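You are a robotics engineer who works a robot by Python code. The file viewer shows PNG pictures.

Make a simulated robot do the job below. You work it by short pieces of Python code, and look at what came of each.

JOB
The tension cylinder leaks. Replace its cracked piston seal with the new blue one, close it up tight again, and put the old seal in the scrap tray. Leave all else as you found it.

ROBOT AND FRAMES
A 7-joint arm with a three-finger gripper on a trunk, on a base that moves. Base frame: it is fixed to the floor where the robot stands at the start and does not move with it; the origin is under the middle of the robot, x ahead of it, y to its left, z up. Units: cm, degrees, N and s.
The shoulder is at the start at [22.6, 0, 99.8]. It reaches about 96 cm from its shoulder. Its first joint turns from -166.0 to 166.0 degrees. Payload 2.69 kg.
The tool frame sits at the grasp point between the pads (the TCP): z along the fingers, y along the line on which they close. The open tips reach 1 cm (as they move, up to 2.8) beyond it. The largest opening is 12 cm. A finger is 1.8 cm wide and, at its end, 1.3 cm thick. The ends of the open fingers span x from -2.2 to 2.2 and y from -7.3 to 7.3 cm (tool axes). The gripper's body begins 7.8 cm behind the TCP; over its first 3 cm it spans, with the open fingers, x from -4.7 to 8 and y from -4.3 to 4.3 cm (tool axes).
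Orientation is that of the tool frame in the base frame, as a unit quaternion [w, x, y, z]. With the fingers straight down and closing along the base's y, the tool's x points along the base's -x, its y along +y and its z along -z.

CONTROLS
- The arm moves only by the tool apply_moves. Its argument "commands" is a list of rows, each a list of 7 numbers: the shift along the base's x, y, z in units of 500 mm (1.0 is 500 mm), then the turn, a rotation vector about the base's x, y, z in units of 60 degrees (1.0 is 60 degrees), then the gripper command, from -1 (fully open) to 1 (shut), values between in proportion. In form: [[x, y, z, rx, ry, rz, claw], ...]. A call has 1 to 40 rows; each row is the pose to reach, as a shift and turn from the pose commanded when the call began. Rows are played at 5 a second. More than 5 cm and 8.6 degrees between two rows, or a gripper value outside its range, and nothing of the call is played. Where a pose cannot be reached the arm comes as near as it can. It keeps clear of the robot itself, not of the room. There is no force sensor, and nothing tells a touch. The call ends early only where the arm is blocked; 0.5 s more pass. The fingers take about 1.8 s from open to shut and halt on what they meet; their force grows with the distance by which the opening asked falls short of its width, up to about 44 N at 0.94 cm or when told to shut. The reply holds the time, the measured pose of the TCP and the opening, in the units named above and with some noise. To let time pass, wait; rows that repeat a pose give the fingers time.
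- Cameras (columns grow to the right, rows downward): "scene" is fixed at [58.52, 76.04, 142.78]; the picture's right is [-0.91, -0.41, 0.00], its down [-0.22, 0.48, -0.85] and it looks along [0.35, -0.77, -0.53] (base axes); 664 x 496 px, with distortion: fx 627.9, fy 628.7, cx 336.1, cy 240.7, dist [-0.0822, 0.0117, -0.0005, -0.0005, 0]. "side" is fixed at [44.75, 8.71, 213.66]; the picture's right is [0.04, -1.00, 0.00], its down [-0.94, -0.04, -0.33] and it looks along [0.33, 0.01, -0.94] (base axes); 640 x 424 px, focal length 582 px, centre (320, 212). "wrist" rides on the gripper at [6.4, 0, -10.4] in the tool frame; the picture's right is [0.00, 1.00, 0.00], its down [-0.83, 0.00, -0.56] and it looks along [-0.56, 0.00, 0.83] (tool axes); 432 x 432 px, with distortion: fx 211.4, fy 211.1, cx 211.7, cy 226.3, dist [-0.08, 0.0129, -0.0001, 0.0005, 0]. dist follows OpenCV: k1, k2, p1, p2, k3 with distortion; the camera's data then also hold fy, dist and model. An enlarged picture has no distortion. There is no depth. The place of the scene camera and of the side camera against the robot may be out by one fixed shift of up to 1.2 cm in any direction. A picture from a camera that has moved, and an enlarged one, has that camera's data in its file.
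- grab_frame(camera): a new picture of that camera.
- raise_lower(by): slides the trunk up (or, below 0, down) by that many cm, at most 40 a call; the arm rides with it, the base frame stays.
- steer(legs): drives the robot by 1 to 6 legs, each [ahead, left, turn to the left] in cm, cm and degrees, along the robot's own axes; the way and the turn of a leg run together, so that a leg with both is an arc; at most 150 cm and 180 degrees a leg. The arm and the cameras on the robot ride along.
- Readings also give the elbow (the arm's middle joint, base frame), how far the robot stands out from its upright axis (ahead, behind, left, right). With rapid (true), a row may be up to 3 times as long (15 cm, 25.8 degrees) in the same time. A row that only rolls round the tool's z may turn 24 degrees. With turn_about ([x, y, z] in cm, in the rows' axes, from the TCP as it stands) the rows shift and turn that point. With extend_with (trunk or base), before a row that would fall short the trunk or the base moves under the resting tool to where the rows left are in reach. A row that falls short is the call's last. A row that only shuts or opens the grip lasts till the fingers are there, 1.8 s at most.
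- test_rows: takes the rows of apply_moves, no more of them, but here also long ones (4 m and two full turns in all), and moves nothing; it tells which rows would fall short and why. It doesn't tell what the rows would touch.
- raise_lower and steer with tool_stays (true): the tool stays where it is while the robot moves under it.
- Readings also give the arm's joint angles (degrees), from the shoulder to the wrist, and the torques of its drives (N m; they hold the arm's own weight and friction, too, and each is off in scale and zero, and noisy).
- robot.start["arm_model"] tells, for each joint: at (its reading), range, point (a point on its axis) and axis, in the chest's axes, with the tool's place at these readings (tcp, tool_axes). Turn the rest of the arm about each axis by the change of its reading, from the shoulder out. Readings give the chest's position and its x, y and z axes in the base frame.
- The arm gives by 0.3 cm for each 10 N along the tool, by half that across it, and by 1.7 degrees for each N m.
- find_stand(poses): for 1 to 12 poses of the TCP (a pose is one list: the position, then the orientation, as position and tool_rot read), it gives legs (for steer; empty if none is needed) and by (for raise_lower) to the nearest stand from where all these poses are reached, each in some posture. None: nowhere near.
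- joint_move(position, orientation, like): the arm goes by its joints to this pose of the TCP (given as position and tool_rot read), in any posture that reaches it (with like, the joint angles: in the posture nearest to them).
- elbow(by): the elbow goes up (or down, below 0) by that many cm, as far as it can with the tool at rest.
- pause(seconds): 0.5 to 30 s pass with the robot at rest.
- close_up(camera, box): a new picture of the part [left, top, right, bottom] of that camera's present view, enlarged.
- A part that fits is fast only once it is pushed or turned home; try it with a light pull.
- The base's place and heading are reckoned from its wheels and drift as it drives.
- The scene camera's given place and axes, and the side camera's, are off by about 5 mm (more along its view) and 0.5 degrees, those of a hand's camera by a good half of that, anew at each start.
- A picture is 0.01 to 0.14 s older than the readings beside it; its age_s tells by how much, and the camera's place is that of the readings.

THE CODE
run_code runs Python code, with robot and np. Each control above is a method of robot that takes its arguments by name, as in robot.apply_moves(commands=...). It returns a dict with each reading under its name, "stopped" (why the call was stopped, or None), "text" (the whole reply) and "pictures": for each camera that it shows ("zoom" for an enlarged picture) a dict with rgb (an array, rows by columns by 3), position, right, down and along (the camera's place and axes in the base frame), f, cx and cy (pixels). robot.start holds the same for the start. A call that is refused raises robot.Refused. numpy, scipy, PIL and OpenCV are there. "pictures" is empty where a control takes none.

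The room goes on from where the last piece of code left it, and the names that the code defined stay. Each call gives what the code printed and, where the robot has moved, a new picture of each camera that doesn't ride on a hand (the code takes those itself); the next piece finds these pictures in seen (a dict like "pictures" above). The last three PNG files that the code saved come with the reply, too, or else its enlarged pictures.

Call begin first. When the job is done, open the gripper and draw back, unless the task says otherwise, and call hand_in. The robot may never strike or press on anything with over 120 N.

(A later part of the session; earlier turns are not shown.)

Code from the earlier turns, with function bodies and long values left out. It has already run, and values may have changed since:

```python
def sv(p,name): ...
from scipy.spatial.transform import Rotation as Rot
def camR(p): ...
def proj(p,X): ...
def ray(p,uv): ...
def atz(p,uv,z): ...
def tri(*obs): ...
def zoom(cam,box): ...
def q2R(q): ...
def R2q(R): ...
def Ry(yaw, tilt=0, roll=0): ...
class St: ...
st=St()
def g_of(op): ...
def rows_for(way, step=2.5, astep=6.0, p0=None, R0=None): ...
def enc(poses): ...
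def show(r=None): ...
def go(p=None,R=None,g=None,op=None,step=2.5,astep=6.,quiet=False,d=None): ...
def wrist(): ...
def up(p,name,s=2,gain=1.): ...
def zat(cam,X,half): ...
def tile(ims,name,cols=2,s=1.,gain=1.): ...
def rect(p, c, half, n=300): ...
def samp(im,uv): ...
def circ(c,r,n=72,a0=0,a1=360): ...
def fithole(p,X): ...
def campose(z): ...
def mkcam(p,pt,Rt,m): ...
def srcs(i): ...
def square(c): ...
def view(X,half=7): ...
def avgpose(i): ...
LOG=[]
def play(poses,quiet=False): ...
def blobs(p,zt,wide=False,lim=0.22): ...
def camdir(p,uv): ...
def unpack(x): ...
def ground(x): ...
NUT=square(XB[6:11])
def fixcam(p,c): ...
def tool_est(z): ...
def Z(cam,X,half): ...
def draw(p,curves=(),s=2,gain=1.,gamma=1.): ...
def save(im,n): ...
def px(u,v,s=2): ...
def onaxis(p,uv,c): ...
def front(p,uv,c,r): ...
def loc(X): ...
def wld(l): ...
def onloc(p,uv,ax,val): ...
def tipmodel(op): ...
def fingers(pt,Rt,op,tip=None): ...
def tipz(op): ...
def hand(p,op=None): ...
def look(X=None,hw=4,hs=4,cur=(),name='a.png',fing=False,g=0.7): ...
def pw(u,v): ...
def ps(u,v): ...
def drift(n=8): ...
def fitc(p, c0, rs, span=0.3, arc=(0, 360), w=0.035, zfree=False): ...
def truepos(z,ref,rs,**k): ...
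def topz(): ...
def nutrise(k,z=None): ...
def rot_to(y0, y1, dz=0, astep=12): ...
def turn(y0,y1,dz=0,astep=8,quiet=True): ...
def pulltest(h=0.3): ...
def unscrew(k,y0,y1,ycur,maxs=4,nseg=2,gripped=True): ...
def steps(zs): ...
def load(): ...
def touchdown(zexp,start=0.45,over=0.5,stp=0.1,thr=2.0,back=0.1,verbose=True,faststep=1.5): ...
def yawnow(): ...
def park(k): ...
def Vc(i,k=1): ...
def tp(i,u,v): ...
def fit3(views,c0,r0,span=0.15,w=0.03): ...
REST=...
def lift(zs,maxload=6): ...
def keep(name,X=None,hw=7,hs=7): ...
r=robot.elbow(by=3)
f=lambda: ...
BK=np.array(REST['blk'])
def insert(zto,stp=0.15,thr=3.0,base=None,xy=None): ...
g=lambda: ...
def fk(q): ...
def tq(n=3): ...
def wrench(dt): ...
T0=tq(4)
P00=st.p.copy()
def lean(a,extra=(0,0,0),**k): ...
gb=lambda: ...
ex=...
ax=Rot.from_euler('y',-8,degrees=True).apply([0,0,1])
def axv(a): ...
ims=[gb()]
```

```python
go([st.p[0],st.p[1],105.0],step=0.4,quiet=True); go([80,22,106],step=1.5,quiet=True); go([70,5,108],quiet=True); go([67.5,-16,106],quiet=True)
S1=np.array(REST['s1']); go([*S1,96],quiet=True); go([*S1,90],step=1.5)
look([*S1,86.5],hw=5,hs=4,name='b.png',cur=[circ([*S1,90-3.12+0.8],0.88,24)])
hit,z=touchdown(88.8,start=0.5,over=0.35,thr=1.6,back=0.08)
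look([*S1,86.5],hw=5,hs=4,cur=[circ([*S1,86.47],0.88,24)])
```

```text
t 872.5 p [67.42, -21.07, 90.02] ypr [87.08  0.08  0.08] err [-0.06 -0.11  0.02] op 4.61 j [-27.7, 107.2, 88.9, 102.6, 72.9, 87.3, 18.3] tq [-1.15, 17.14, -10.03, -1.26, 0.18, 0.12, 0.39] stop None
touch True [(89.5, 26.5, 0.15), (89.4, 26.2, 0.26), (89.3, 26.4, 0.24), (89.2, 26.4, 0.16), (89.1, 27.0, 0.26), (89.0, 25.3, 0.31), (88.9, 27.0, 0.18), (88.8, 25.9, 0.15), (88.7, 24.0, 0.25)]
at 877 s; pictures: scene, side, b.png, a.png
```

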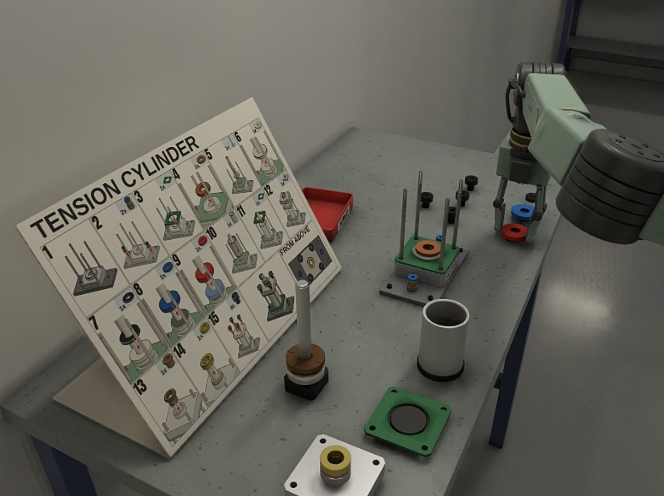

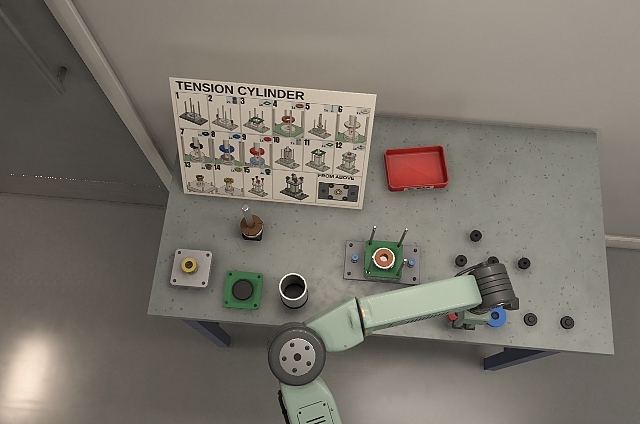

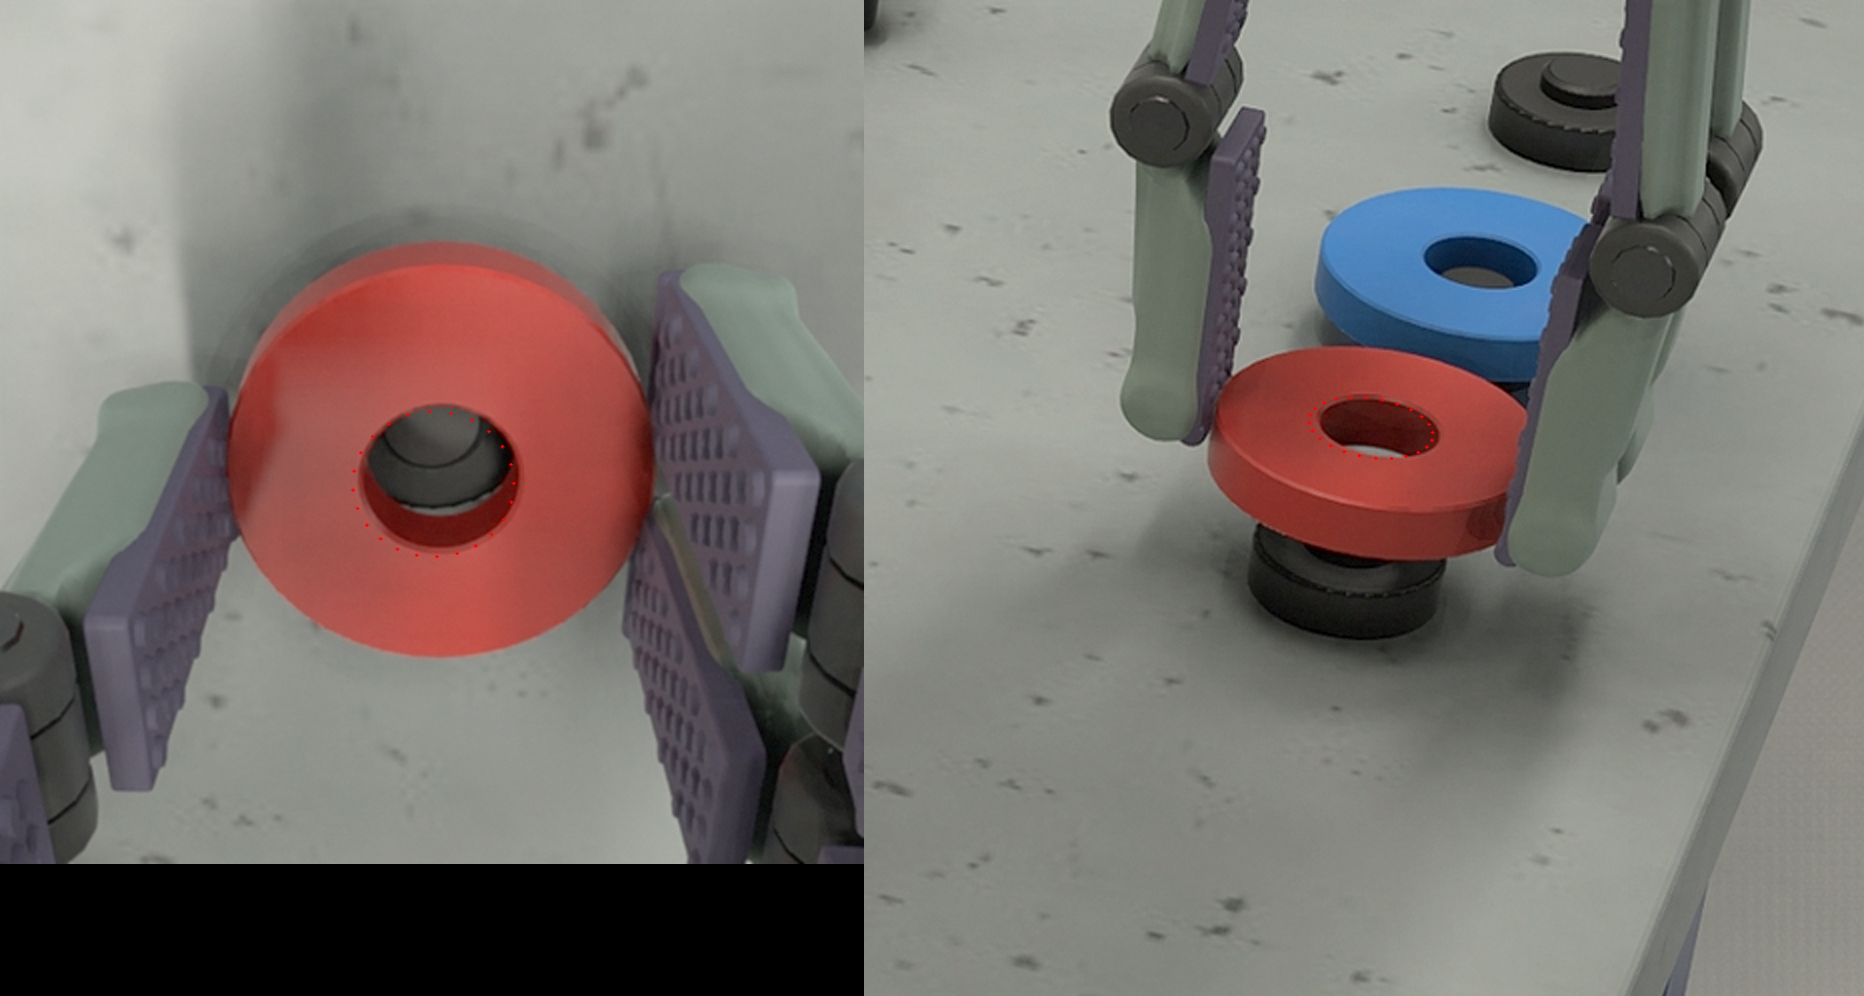

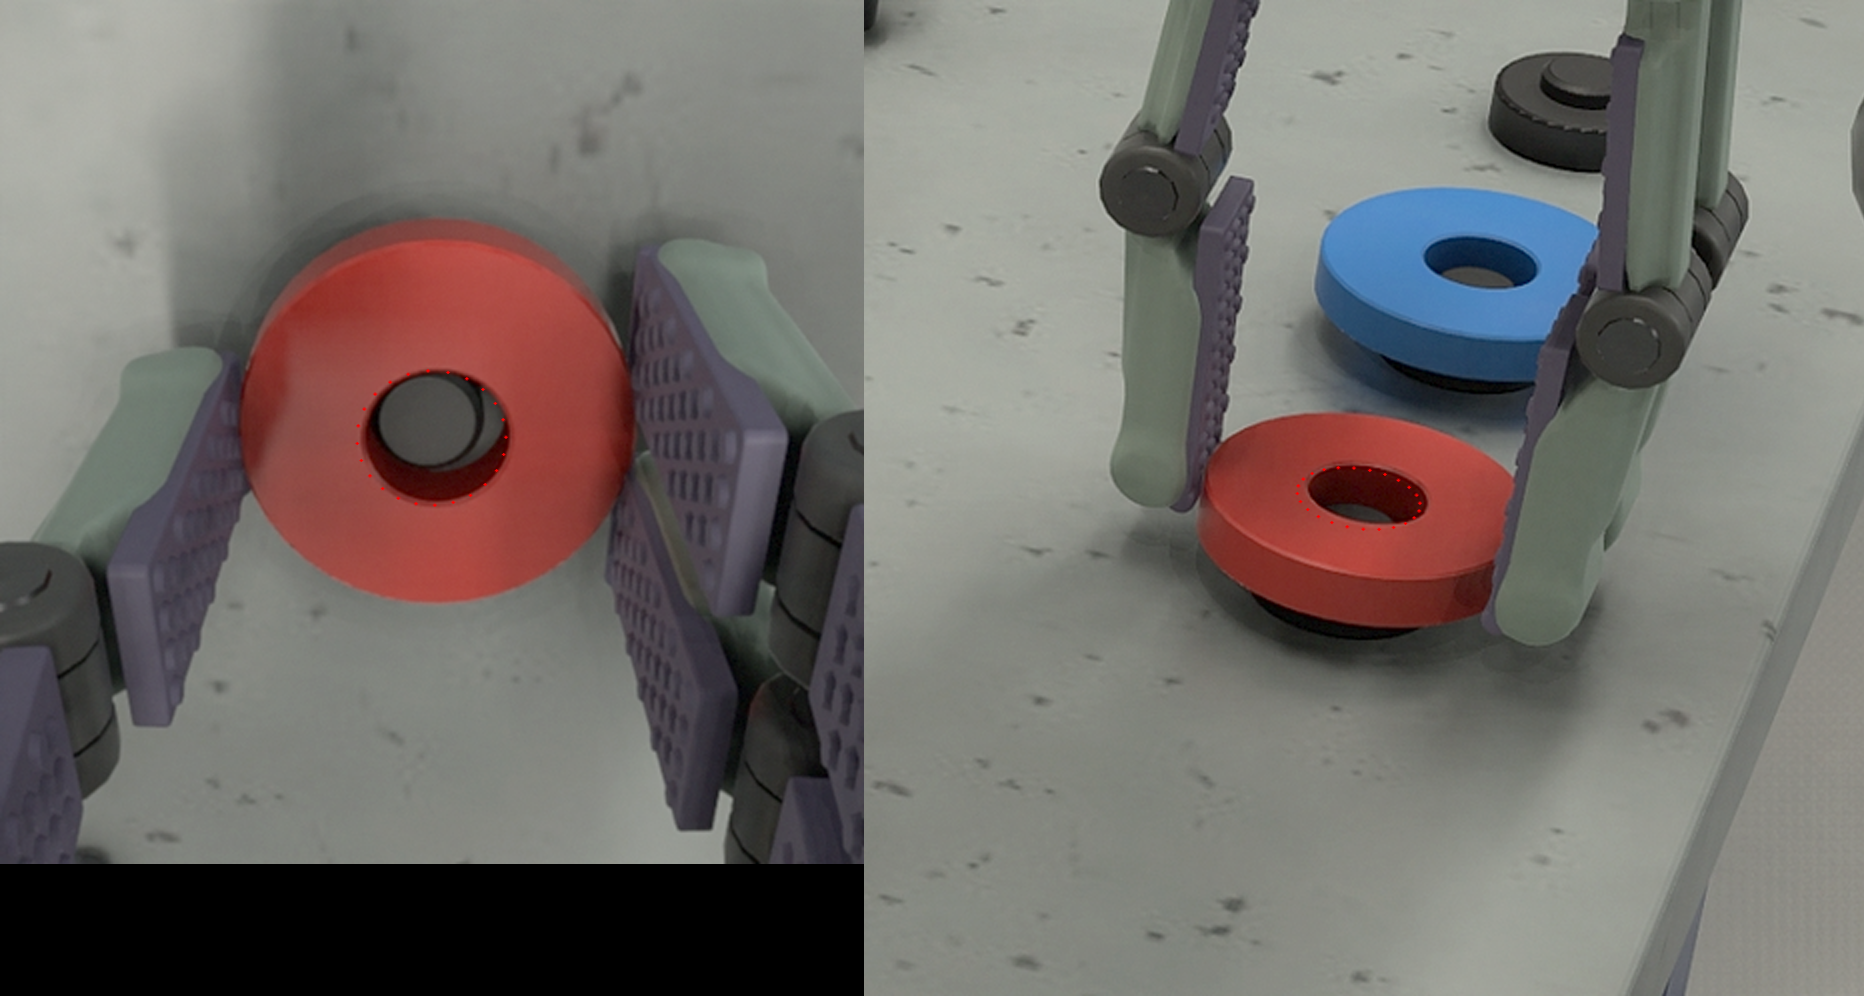

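```python
REDZ=st.p[2]
go(op=5.0,quiet=True); go(op=5.8,quiet=True); go([*S1,96],step=1.5,quiet=True); go([67,-14,107],quiet=True); go([68,5,108])
zt2=Z('side',[97,-12,87],9); save(draw(zt2,[],2,1.1,.8),'a.png')
SC=np.array([*BK,89.5])
def tpose(c,yaw,tilt,d=0.3,op=4.8):
    R=Ry(yaw,tilt); return np.array(c)-R.apply([0,0,tipz(op)-0.12-d]),R
for yaw,tilt in [(-5,37),(10,37),(175,-37),(190,-37)]:
    rows=[(st.p,Ry((87+yaw)/2),-1),(st.p,Ry(yaw),-1)]+[(tpose(SC+[0,0,h],yaw,tilt)[0],Ry(yaw,tilt),-1) for h in (14,7,0)]
    print(yaw,tilt,robot.test_rows(commands=enc(rows))['text'][:400])
drift(6)
```

```text
t 884.3 p [67.88, 4.87, 108.08] ypr [87.08  0.41  0.07] err [-0.12 -0.13  0.08] op 5.78 j [-59.3, 111.7, 66.4, 95.8, 64.3, 109.3, 47.4] tq [-0.52, 16.45, -7.91, -2.57, 0.13, 0.41, 0.4] stop None
-5 37 every row is in reach
10 37 every row is in reach
175 -37 every row is in reach
190 -37 every row is in reach
drift [-0.047  0.005  0.11 ] [-0.147  0.071 -0.023]
at 884 s; pictures: scene, side, a.png
```

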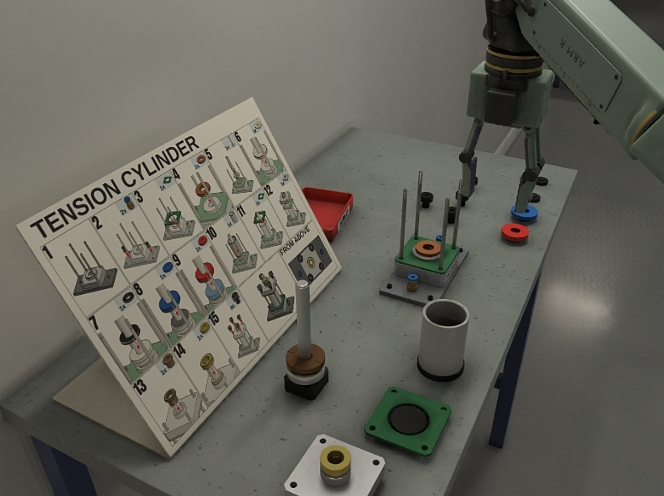

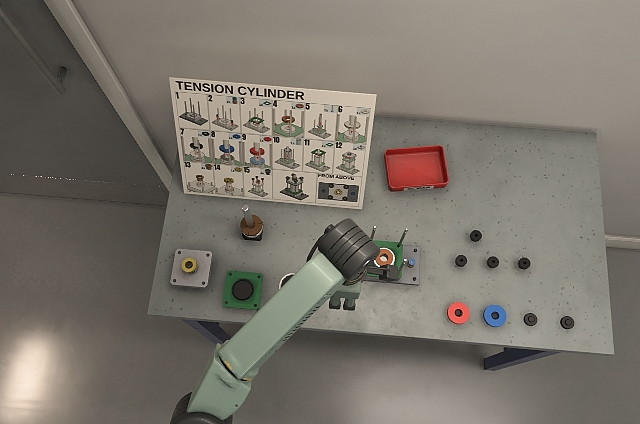

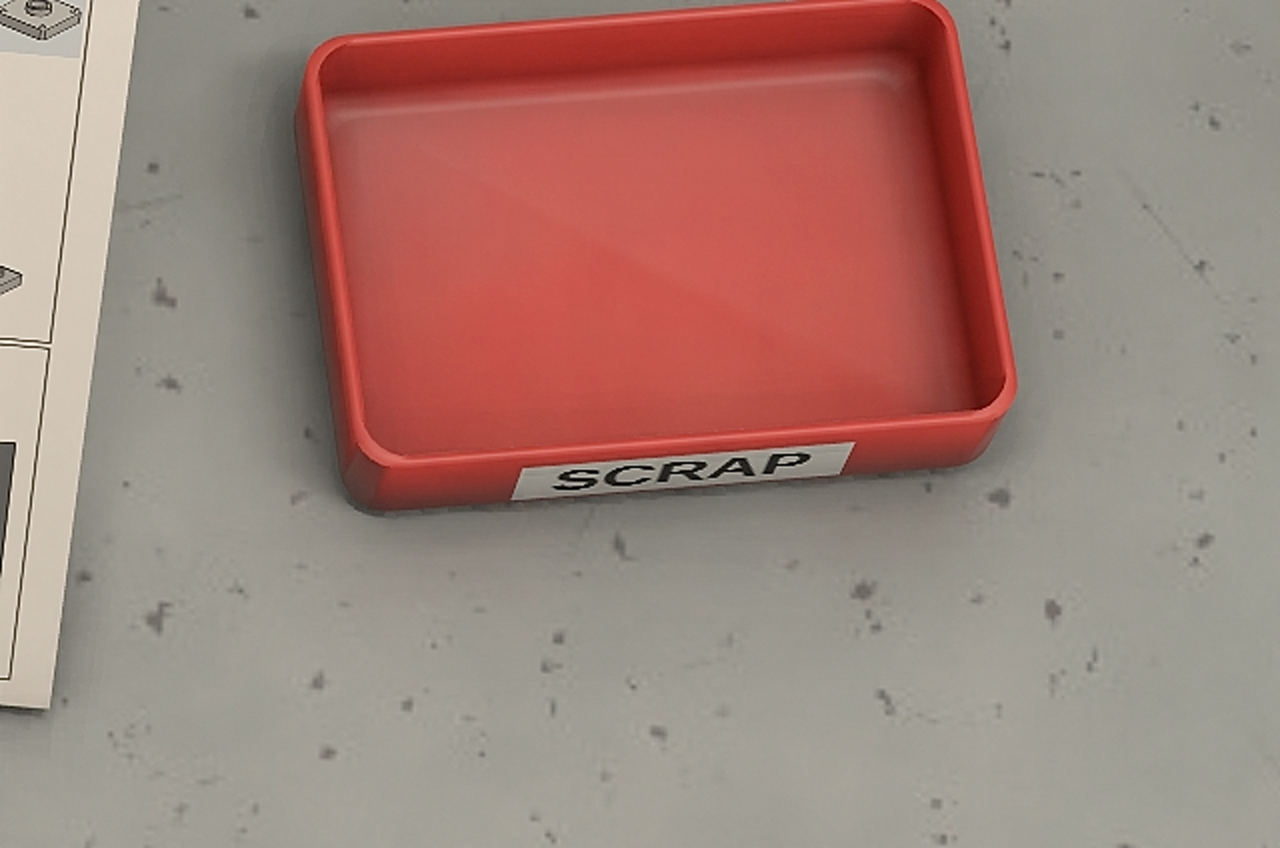

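```python
TR=np.array([atz(zt2,px(*u),87.6) for u in [(308,38),(950,-3),(1022,412),(355,470)]]); print(TR,TR.mean(0))
st.p=st.p+np.array([-0.02,0,0.1])
go([70,12,108],175,astep=8,op=5.7,quiet=True)
p,R=tpose(SC+[0,0,14.5],175,-37); go(p,R,astep=4)
p,R=tpose(SC+[0,0,7],175,-37); go(p,R,step=1.2,quiet=True)
p,R=tpose(SC+[0,0,2],175,-37); go(p,R,step=1)
look([*BK,90.5],hw=5,hs=5,cur=[circ([*BK,89.91],2.4,36)],fing=True)
```

```text
[[105.461  -5.001  87.6  ]
 [106.937 -18.71   87.6  ]
 [ 97.404 -19.884  87.6  ]
 [ 95.586  -5.964  87.6  ]] [101.347 -12.39   87.6  ]
t 889.3 p [83.29, 25.45, 105.85] ypr [174.66  36.87  -0.09] err [ 0.03  0.1  -0.1 ] op 5.78 j [-73.5, 102.2, 71.3, 85.4, 85.4, 72.9, -10.4] tq [-1.15, 19.19, -9.8, -0.11, 0.35, -0.84, 0.42] stop None
t 892.7 p [83.25, 25.3, 93.35] ypr [174.75  36.86  -0.18] err [-0.01 -0.05 -0.1 ] op 5.78 j [-76.6, 93.1, 80.3, 93.9, 94.8, 63.5, -14.0] tq [-0.52, 20.06, -10.56, 0.69, 0.2, -0.7, 0.39] stop None
at 893 s; pictures: scene, side, a.png
```

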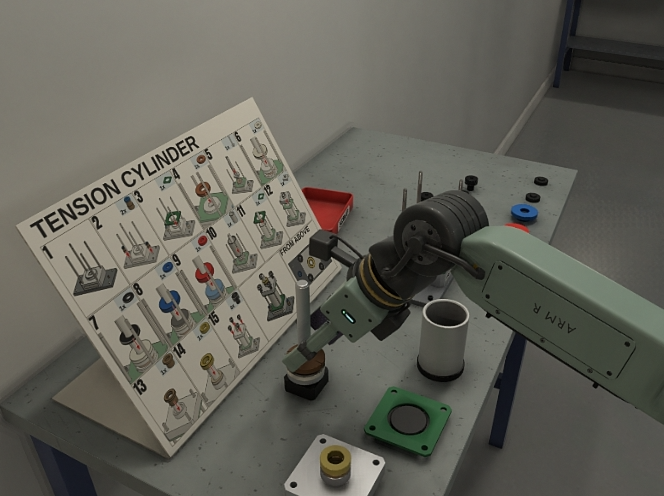

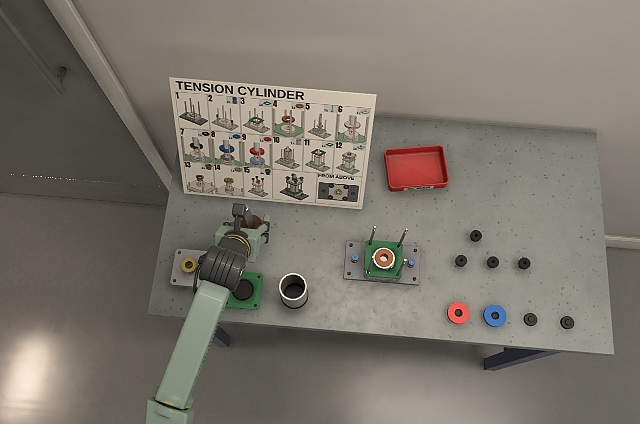

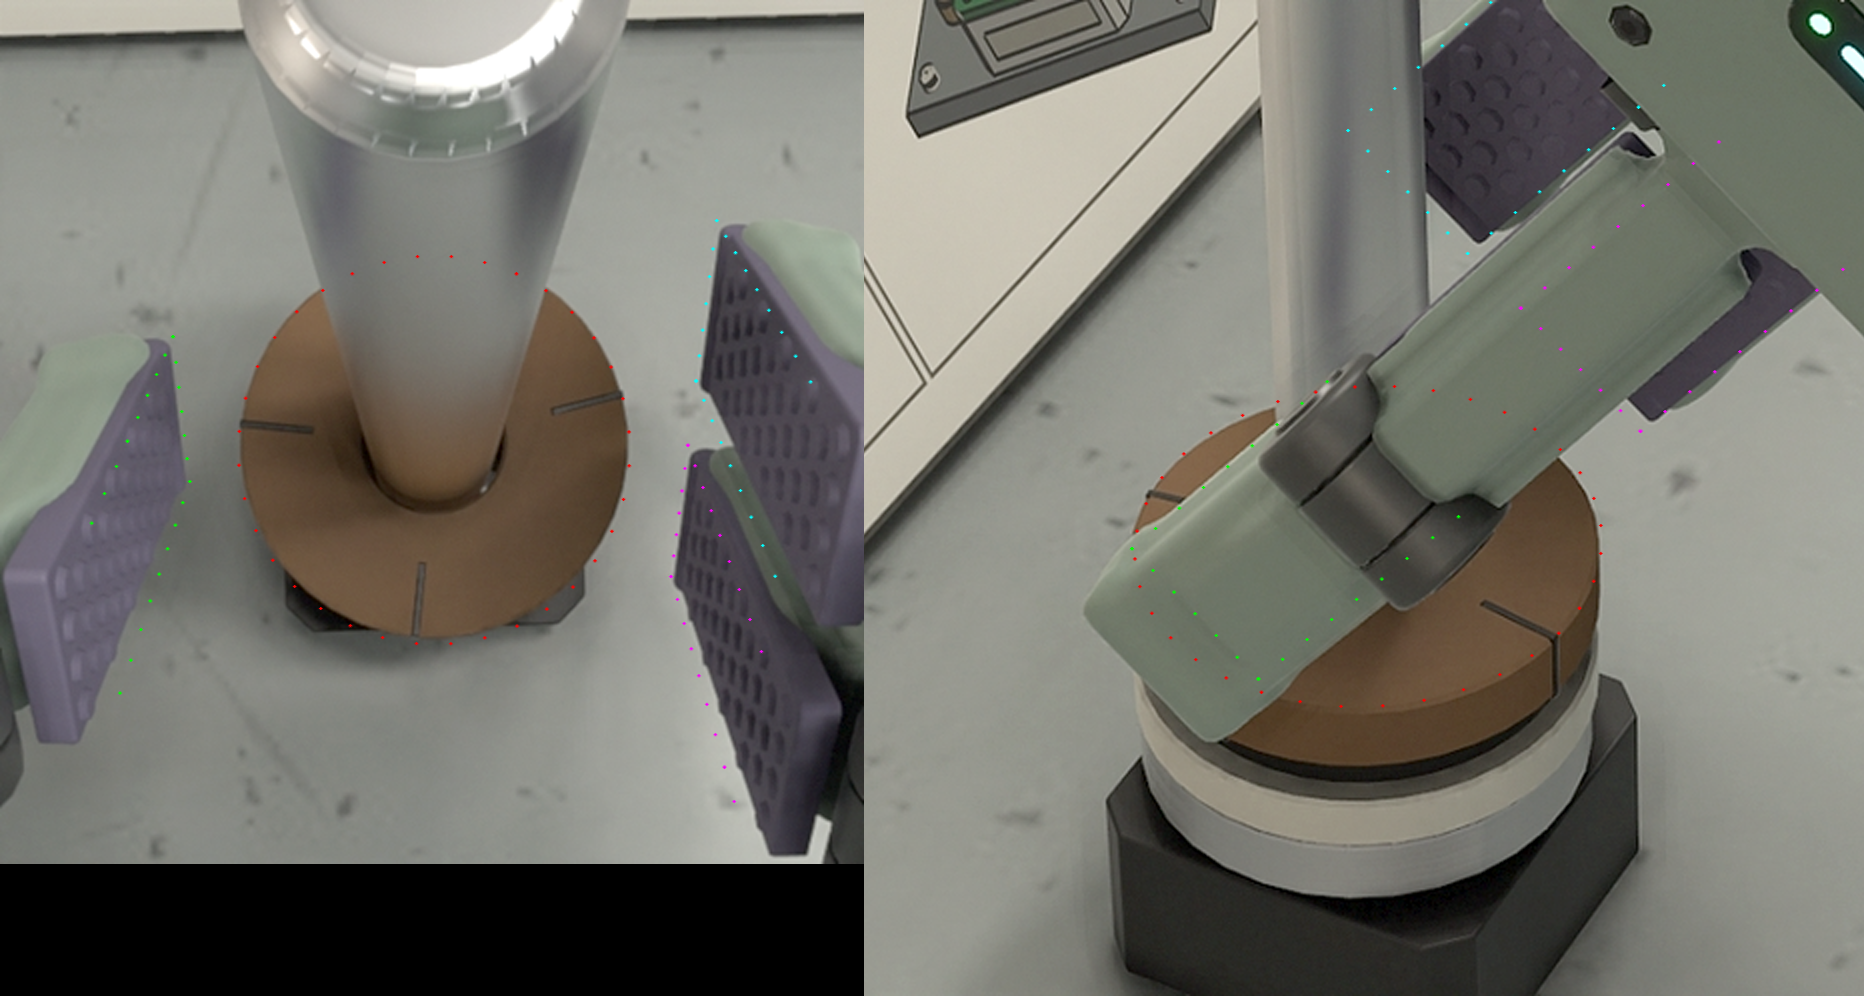

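```python
SC=np.array([BK[0]+0.02,BK[1]+0.02,89.52])
p,R=tpose(SC,175,-37); go(p+[0,0,0.8],R,step=0.5,quiet=True); go(p,R,step=0.3); T1=tq(2)
go(op=5.1,quiet=True); go(op=4.25); print(wrench(tq(2)-T1).round(1))
look([*BK,89.5],hw=4.5,hs=4,name='b.png')
for h in [0.2,0.4,0.7]:
    go(p+[0,0,h],quiet=True); print(h,wrench(tq(2)-T1).round(1),LOG[-1][1],st.last['opening'])
look([*BK,89.5],hw=4.5,hs=4)
```

```text
t 894.6 p [83.15, 25.24, 91.38] ypr [174.65  37.01  -0.1 ] err [-0.13 -0.13 -0.09] op 5.78 j [-76.8, 91.6, 81.9, 94.5, 96.5, 62.1, -14.4] tq [-0.63, 19.04, -10.6, 1.28, 0.39, -0.83, 0.32] stop None
t 897.0 p [83.15, 25.25, 91.41] ypr [174.7   36.87   0.05] err [-0.13 -0.12 -0.06] op 4.81 j [-76.8, 91.6, 81.8, 94.5, 96.5, 62.1, -14.4] tq [-0.37, 19.34, -10.96, 1.42, 0.23, -0.72, 0.43] stop None
[ 1.2  0.4  0.4 -0.2  0.3 -0.1]
0.2 [ 0.2 -0.2 -0.1 -0.   0.   0. ] [ 0.036 -0.028 -0.063] 4.81
0.4 [ 2.  -0.3  0.7  0.   0.4  0. ] [ 0.026 -0.108  0.007] 4.81
0.7 [ 1.9  0.5  1.  -0.2  0.5 -0.1] [-0.064 -0.018  0.037] 4.81
at 903 s; pictures: scene, side, b.png, a.png
```

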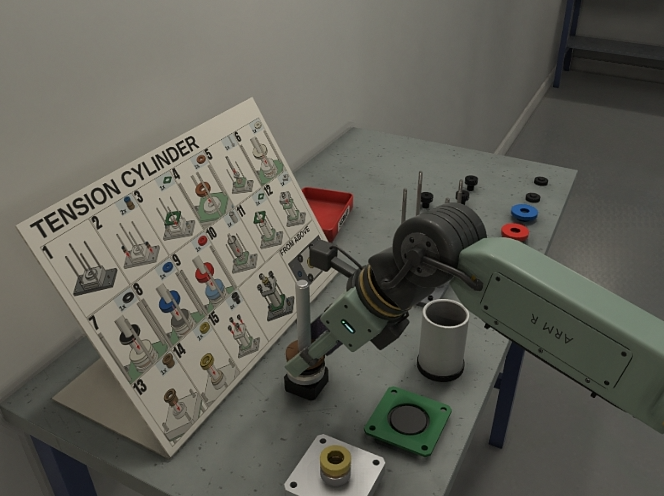

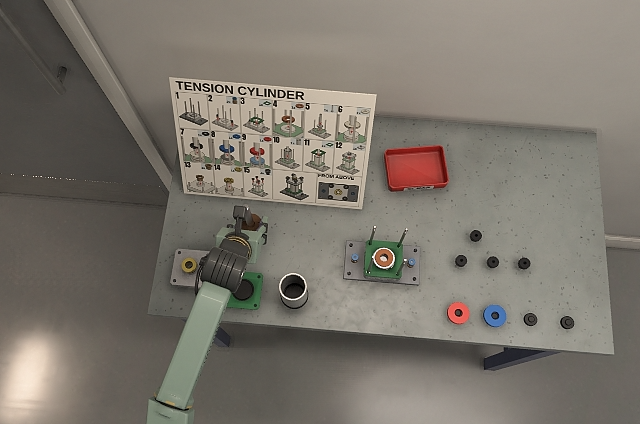

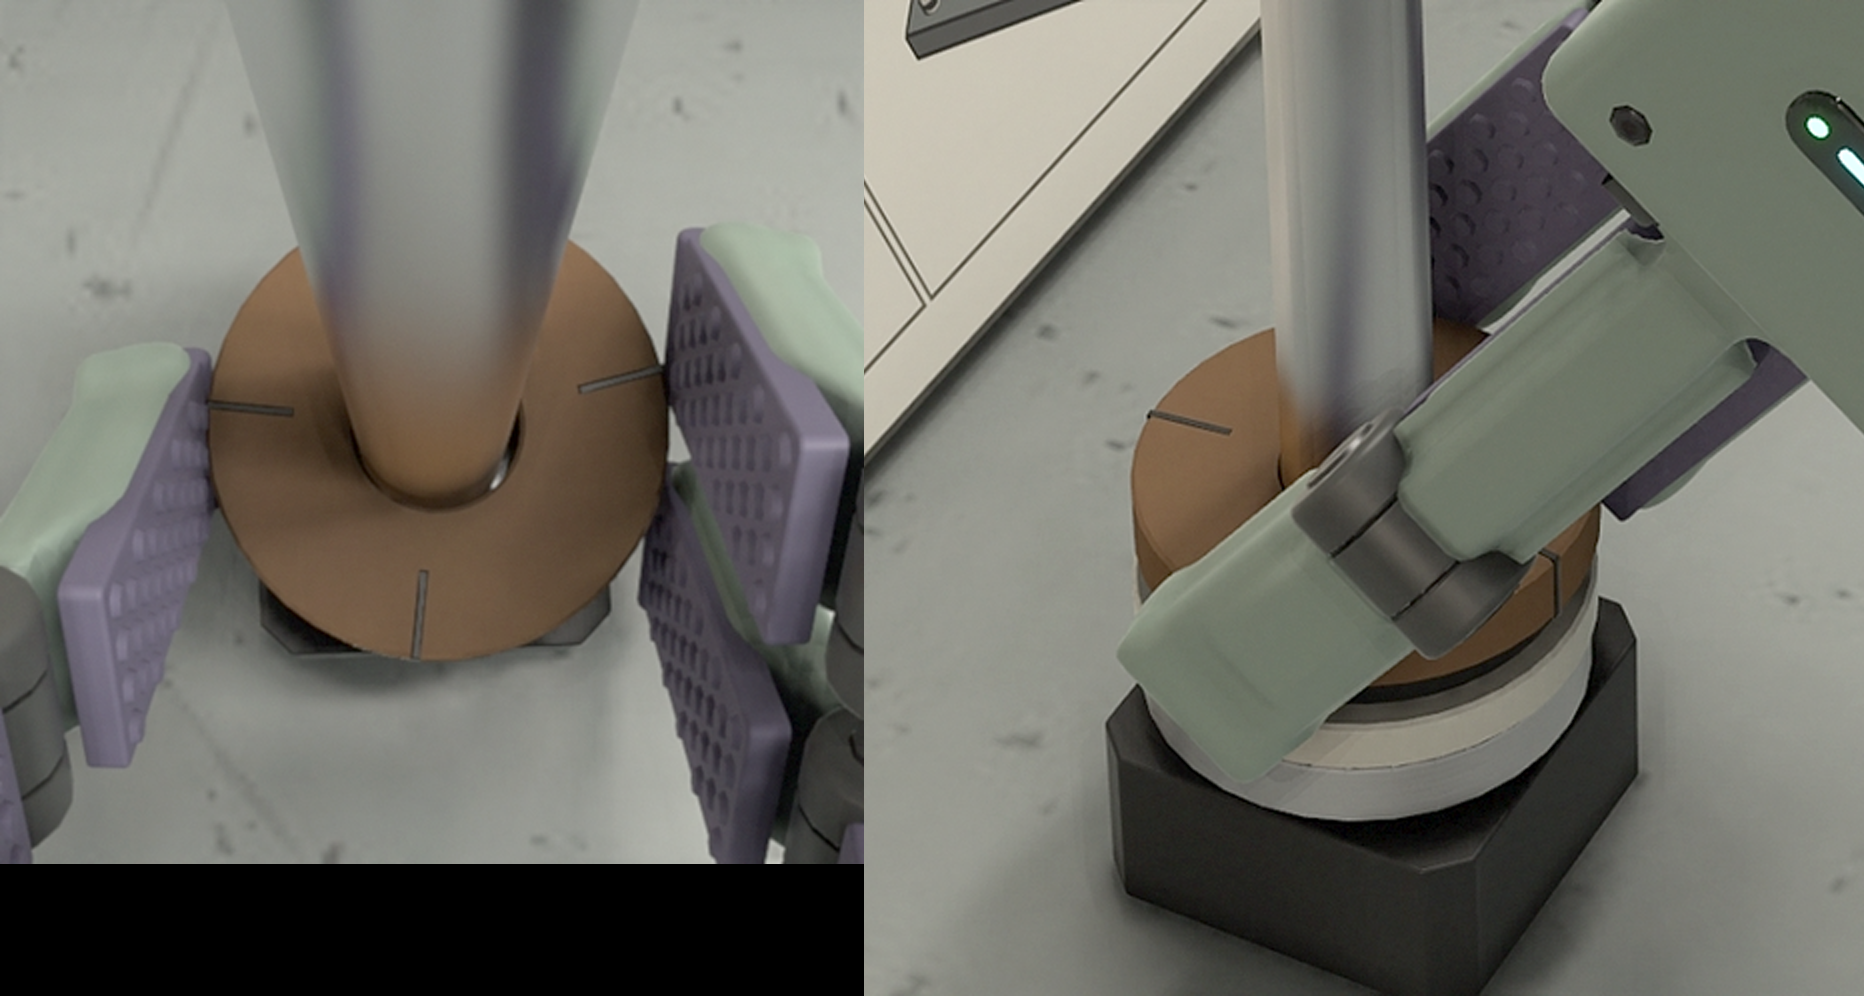

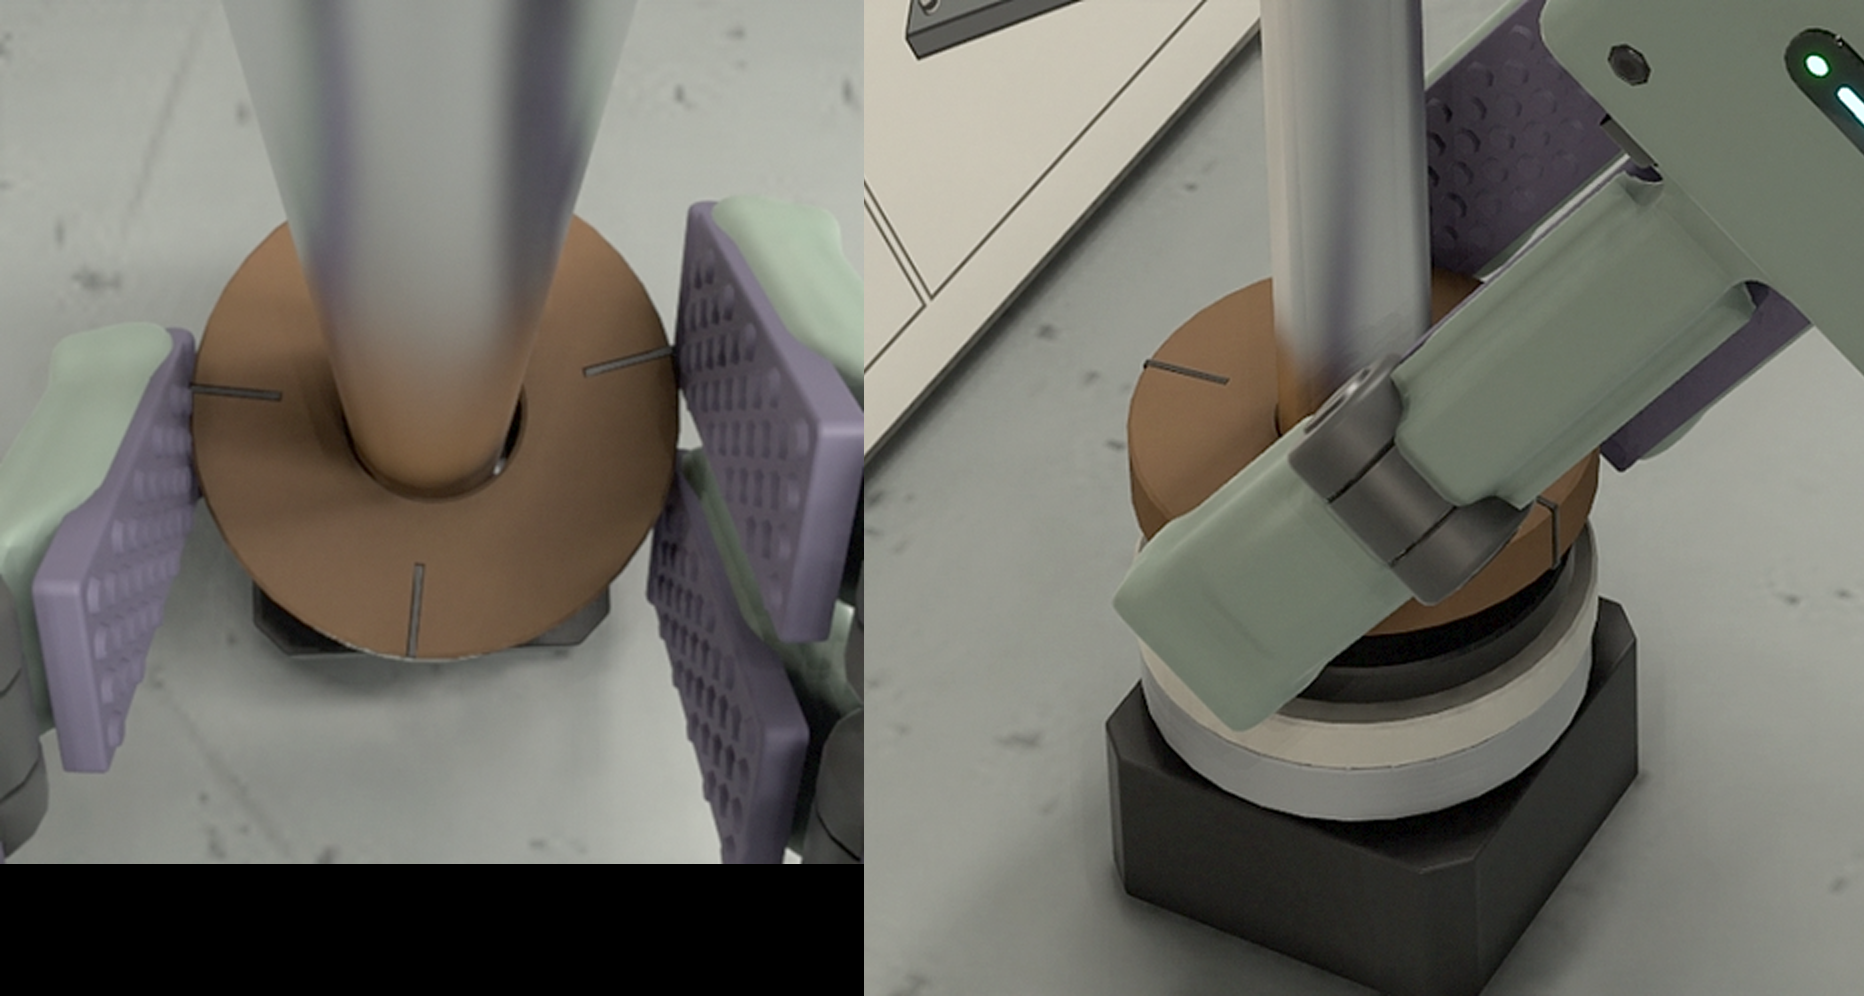

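```python
POLD=p.copy(); b=load()
for h in [1.5,2.5,4,5.5,7,8.5,10,11,12,13.5]:
    go(POLD+[0,0,h],step=0.5,quiet=True); w=wrench(np.array(st.last['joint torques'])-T1); print(h,w[:3].round(1),LOG[-1][1],st.last['opening'])
    if w[2]>3.2: raise RuntimeError('piston rises?')
look([*BK,95],hw=7,hs=10)
TC=TR.mean(0)
for tilt in [20,25,30,37]:
    R=Ry(165,-tilt); p,R=tpose([TC[0],TC[1],86.6],165,-tilt)
    print(tilt,p,p-R.apply([0,0,23.5]),robot.test_rows(commands=enc([(np.array([80,5,110.]),Ry(170,-30),1),(p+[-4,0,14],R,1),(p+[0,0,5],R,1),(p,R,1)]))['text'][:300])
```

```text
1.5 [2.9 0.8 0.1] [-0.064 -0.058  0.027] 4.81
2.5 [3.3 0.4 1.9] [-0.054 -0.018 -0.043] 4.81
4 [4.6 1.6 1.2] [-0.044 -0.058 -0.013] 4.81
5.5 [4.4 1.3 1.5] [-0.024 -0.138 -0.123] 4.81
7 [5.8 2.7 1.9] [-0.064  0.062 -0.073] 4.81
8.5 [4.4 2.6 1.8] [-0.014 -0.048 -0.063] 4.81
10 [6.9 4.1 1.8] [-0.064  0.072 -0.073] 4.81
11 [4.2 2.4 2.7] [ 0.076  0.072 -0.063] 4.81
12 [2.  1.9 0.9] [-0.054  0.062 -0.123] 4.81
13.5 [6.4 2.2 2.1] [ 0.016  0.132 -0.153] 4.81
20 [100.539 -12.173  88.898] [ 92.776 -10.093 110.98 ] every row is in reach
25 [100.349 -12.122  88.816] [ 90.756  -9.552 110.114] every row is in reach
30 [100.166 -12.073  88.717] [ 88.817  -9.032 109.069] every row is in reach
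37 [ 99.926 -12.009  88.553] [ 86.265  -8.348 107.321] every row is in reach
at 911 s; pictures: scene, side, a.png
```

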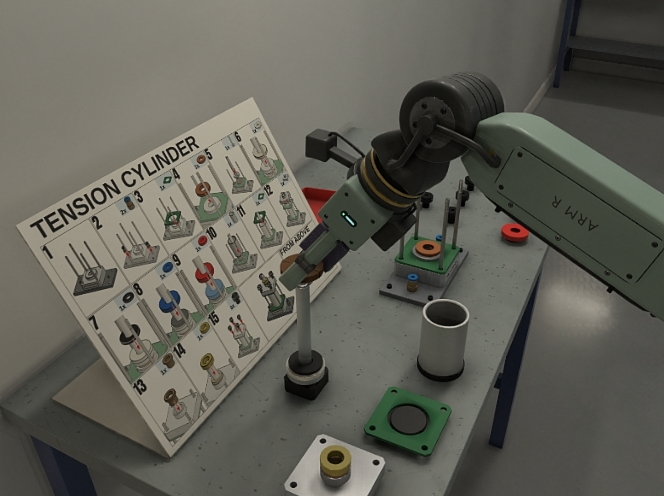

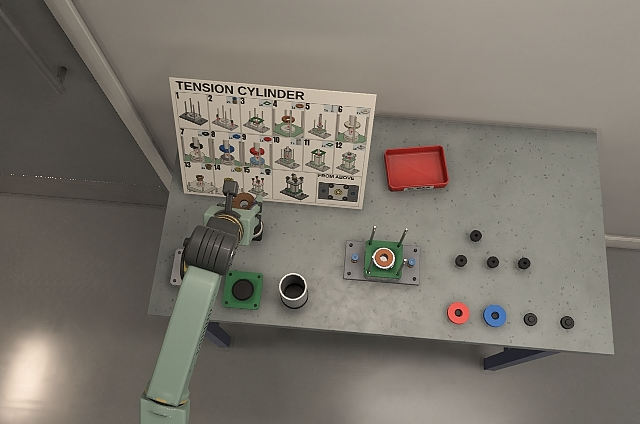

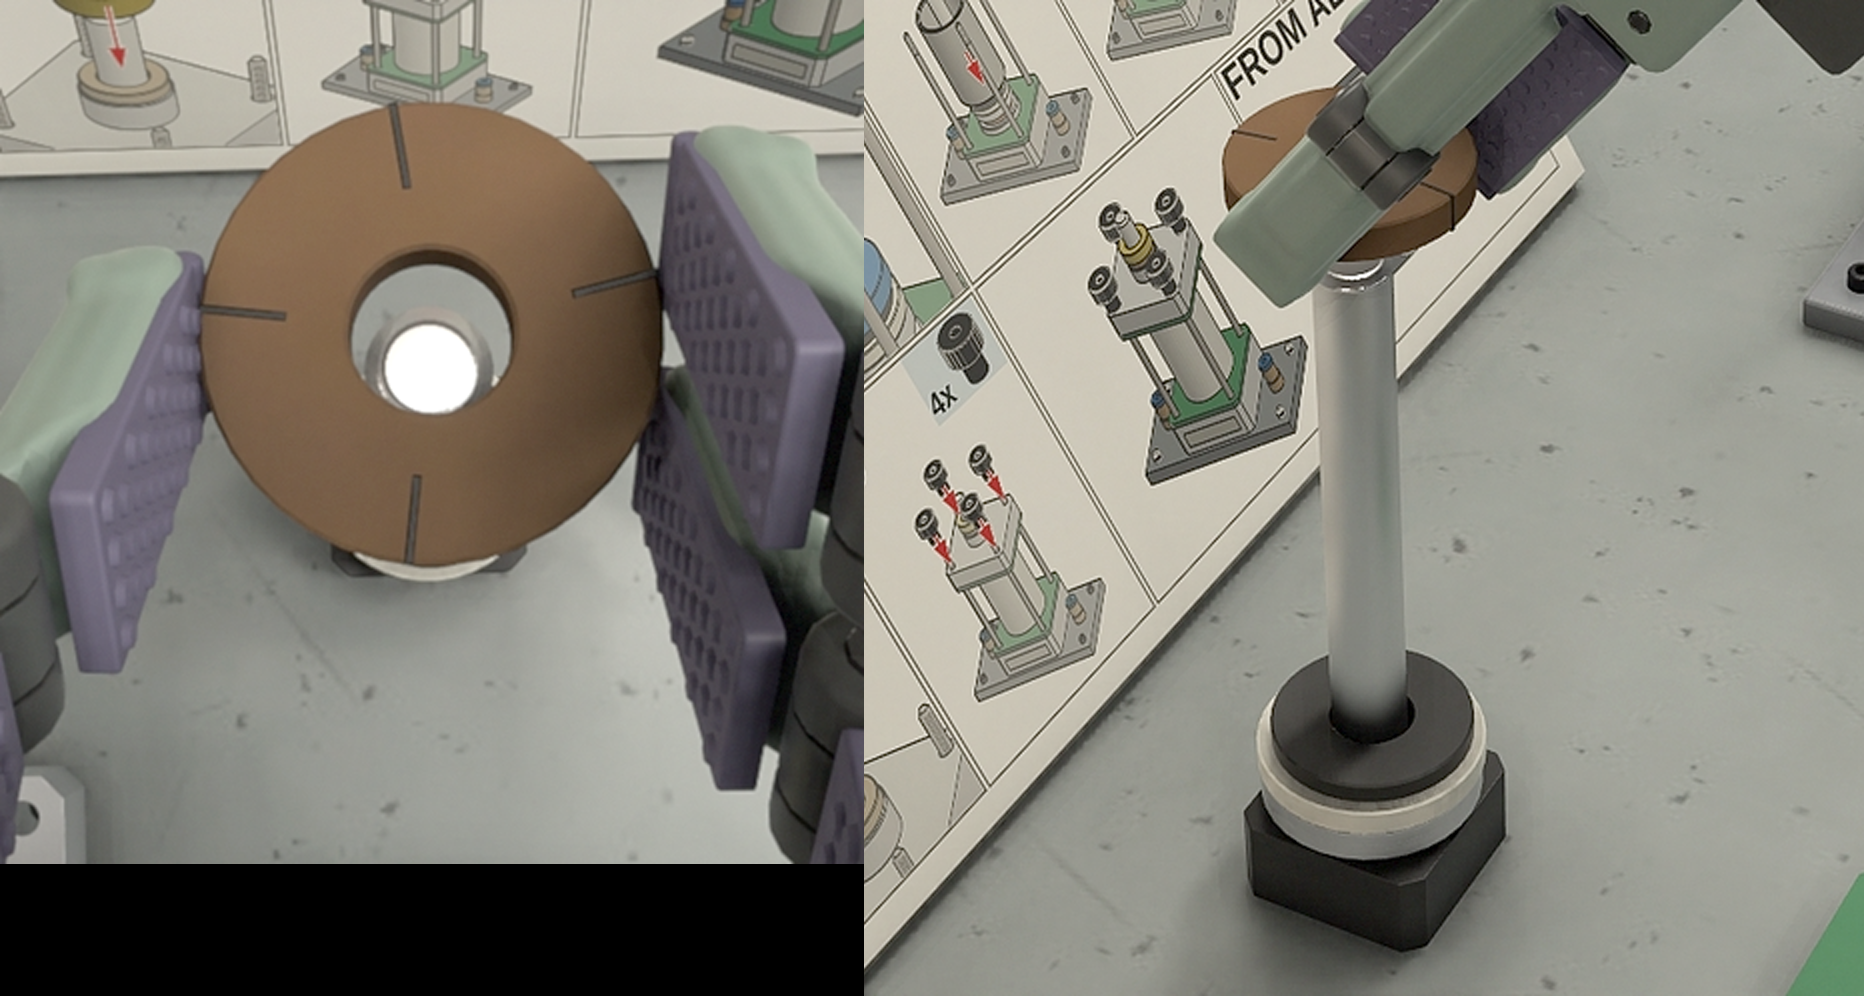

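```python
go(POLD+[-3,0,17],step=1.5,quiet=True)
go([82,8,110],Ry(180,-25),astep=4,quiet=True); go([88,-12,108],Ry(183,-20),astep=4)
pT,RT=tpose([TC[0]-0.3,TC[1],86.3],183,-20)
go(pT+[0,0,10],RT); print(st.last['elbow'])
r=robot.elbow(by=3); st.last=r; print(r['elbow'])
go(pT+[0,0,3],step=1.5); print(st.last['elbow'])
look([TC[0],TC[1],87],hw=9,hs=9)
```

```text
t 916.8 p [87.93, -11.92, 107.87] ypr [-177.18   20.17    0.15] err [-0.07  0.08 -0.13] op 4.81 j [-23.7, 112.2, 79.0, 65.8, 88.6, 94.8, -46.6] tq [-0.5, 20.61, -8.11, -0.8, 0.53, -0.23, 0.41] stop None
!! t: 918.7
position: [99.78, -12.54, 98.82]
tool_rot: [-0.003, 0.984, 0.024, 0.174]
opening: 4.81
joint angles: [6.8, 103.9, 88.6, 6.8, 95.1, 84.5, -16.2]
joint torques: [-0.53, 27.01, -1.25, 1.08, 0.34, -0.44, 0.47]
elbow: [56.79, -7.72, 112.33]
out of reach, approached as far as the arm can: row 7 (row 7: the arm is stretched; short by 0.6 cm and 0.0 degrees)
joints allow a turn about the tool's z of: [190.0, -150.0]
trunk travel left (down, up): [-61.3, 0.0]
robot x, y, heading: [0.08, 0.05, 0.0]
stands out: [103.8, 30.6, 30.6, 30.6]
chest position: [12.57, -0.07, 103.36]
chest axes: [[1.0, 0.0, 0.0002], [0.0, 1.0, 0.0007], [-0.0002, -0.0007, 1.0]]
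Traceback (most recent call last):
  File "code68", line 5, in <module>
    go(pT+[0,0,10],RT); print(st.last['elbow'])
    ~~^^^^^^^^^^^^^^^^
  File "code7", line 21, in go
    return play(rows_for([(p,R,g)],step,astep),quiet)
  File "code16", line 15, in play
    raise RuntimeError('stopped')
RuntimeError: stopped
at 919 s; pictures: scene, side
```

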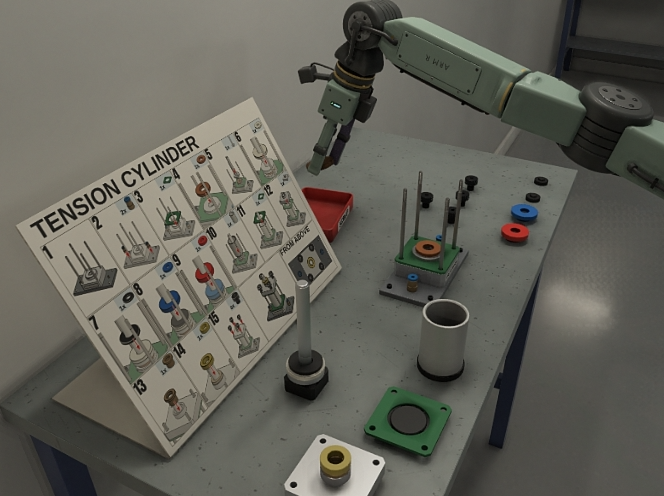

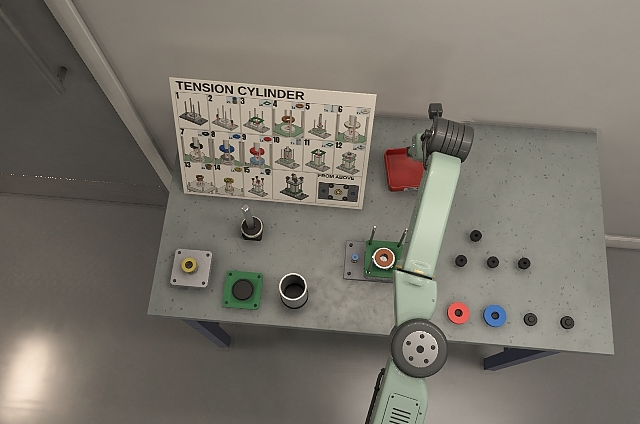

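```python
def armclear():
    p,ax,pt=fk(st.last['joint angles']); pt=pt+st.last['chest position']; a,b=pt[3],pt[5]
    d=[]
    for n in NUT:
        X=np.array([n[0],n[1],101.0]); t=np.clip((X-a)@(b-a)/((b-a)@(b-a)),0,1); d.append(np.linalg.norm(a+t*(b-a)-X))
    return round(min(d),1),a.round(1),b.round(1)
print(armclear())
pT,RT=tpose([TC[0]-0.3,TC[1],86.45],192,-27)
go(pT+[-1,0,9],RT,astep=3,step=1.5); print(armclear())
r=robot.elbow(by=4); st.last=r; print(armclear())
go(pT+[0,0,4],step=1.2); print(armclear())
look([TC[0],TC[1],87],hw=9,hs=9)
```

```text
(np.float64(15.3), array([ 56.8,  -7.7, 112.1]), array([ 91.6, -12.6, 120.8]))
t 920.0 p [98.9, -12.44, 97.7] ypr [-167.88   26.89   -0.17] err [-0.06  0.18  0.07] op 4.81 j [-10.7, 102.5, 87.2, 45.5, 102.9, 82.4, -47.4] tq [-0.3, 25.89, -6.73, 0.66, 0.48, -0.39, 0.39] stop None
(np.float64(14.3), array([ 57.8,   3.1, 111.5]), array([ 88.4, -14.7, 118.6]))
(np.float64(16.0), array([ 56.8,   2.3, 115.1]), array([ 88.4, -14.8, 118.5]))
t 922.6 p [99.8, -12.66, 92.8] ypr [-168.01   26.89   -0.2 ] err [-0.16 -0.04  0.17] op 4.81 j [-9.2, 106.3, 108.1, 45.3, 85.9, 70.9, -49.0] tq [-0.98, 25.45, -5.8, -2.5, 0.7, -0.31, 0.45] stop None
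(np.float64(12.2), array([ 57.5,   2.3, 112.7]), array([ 89.4, -14.8, 113.6]))
at 923 s; pictures: scene, side, a.png
```

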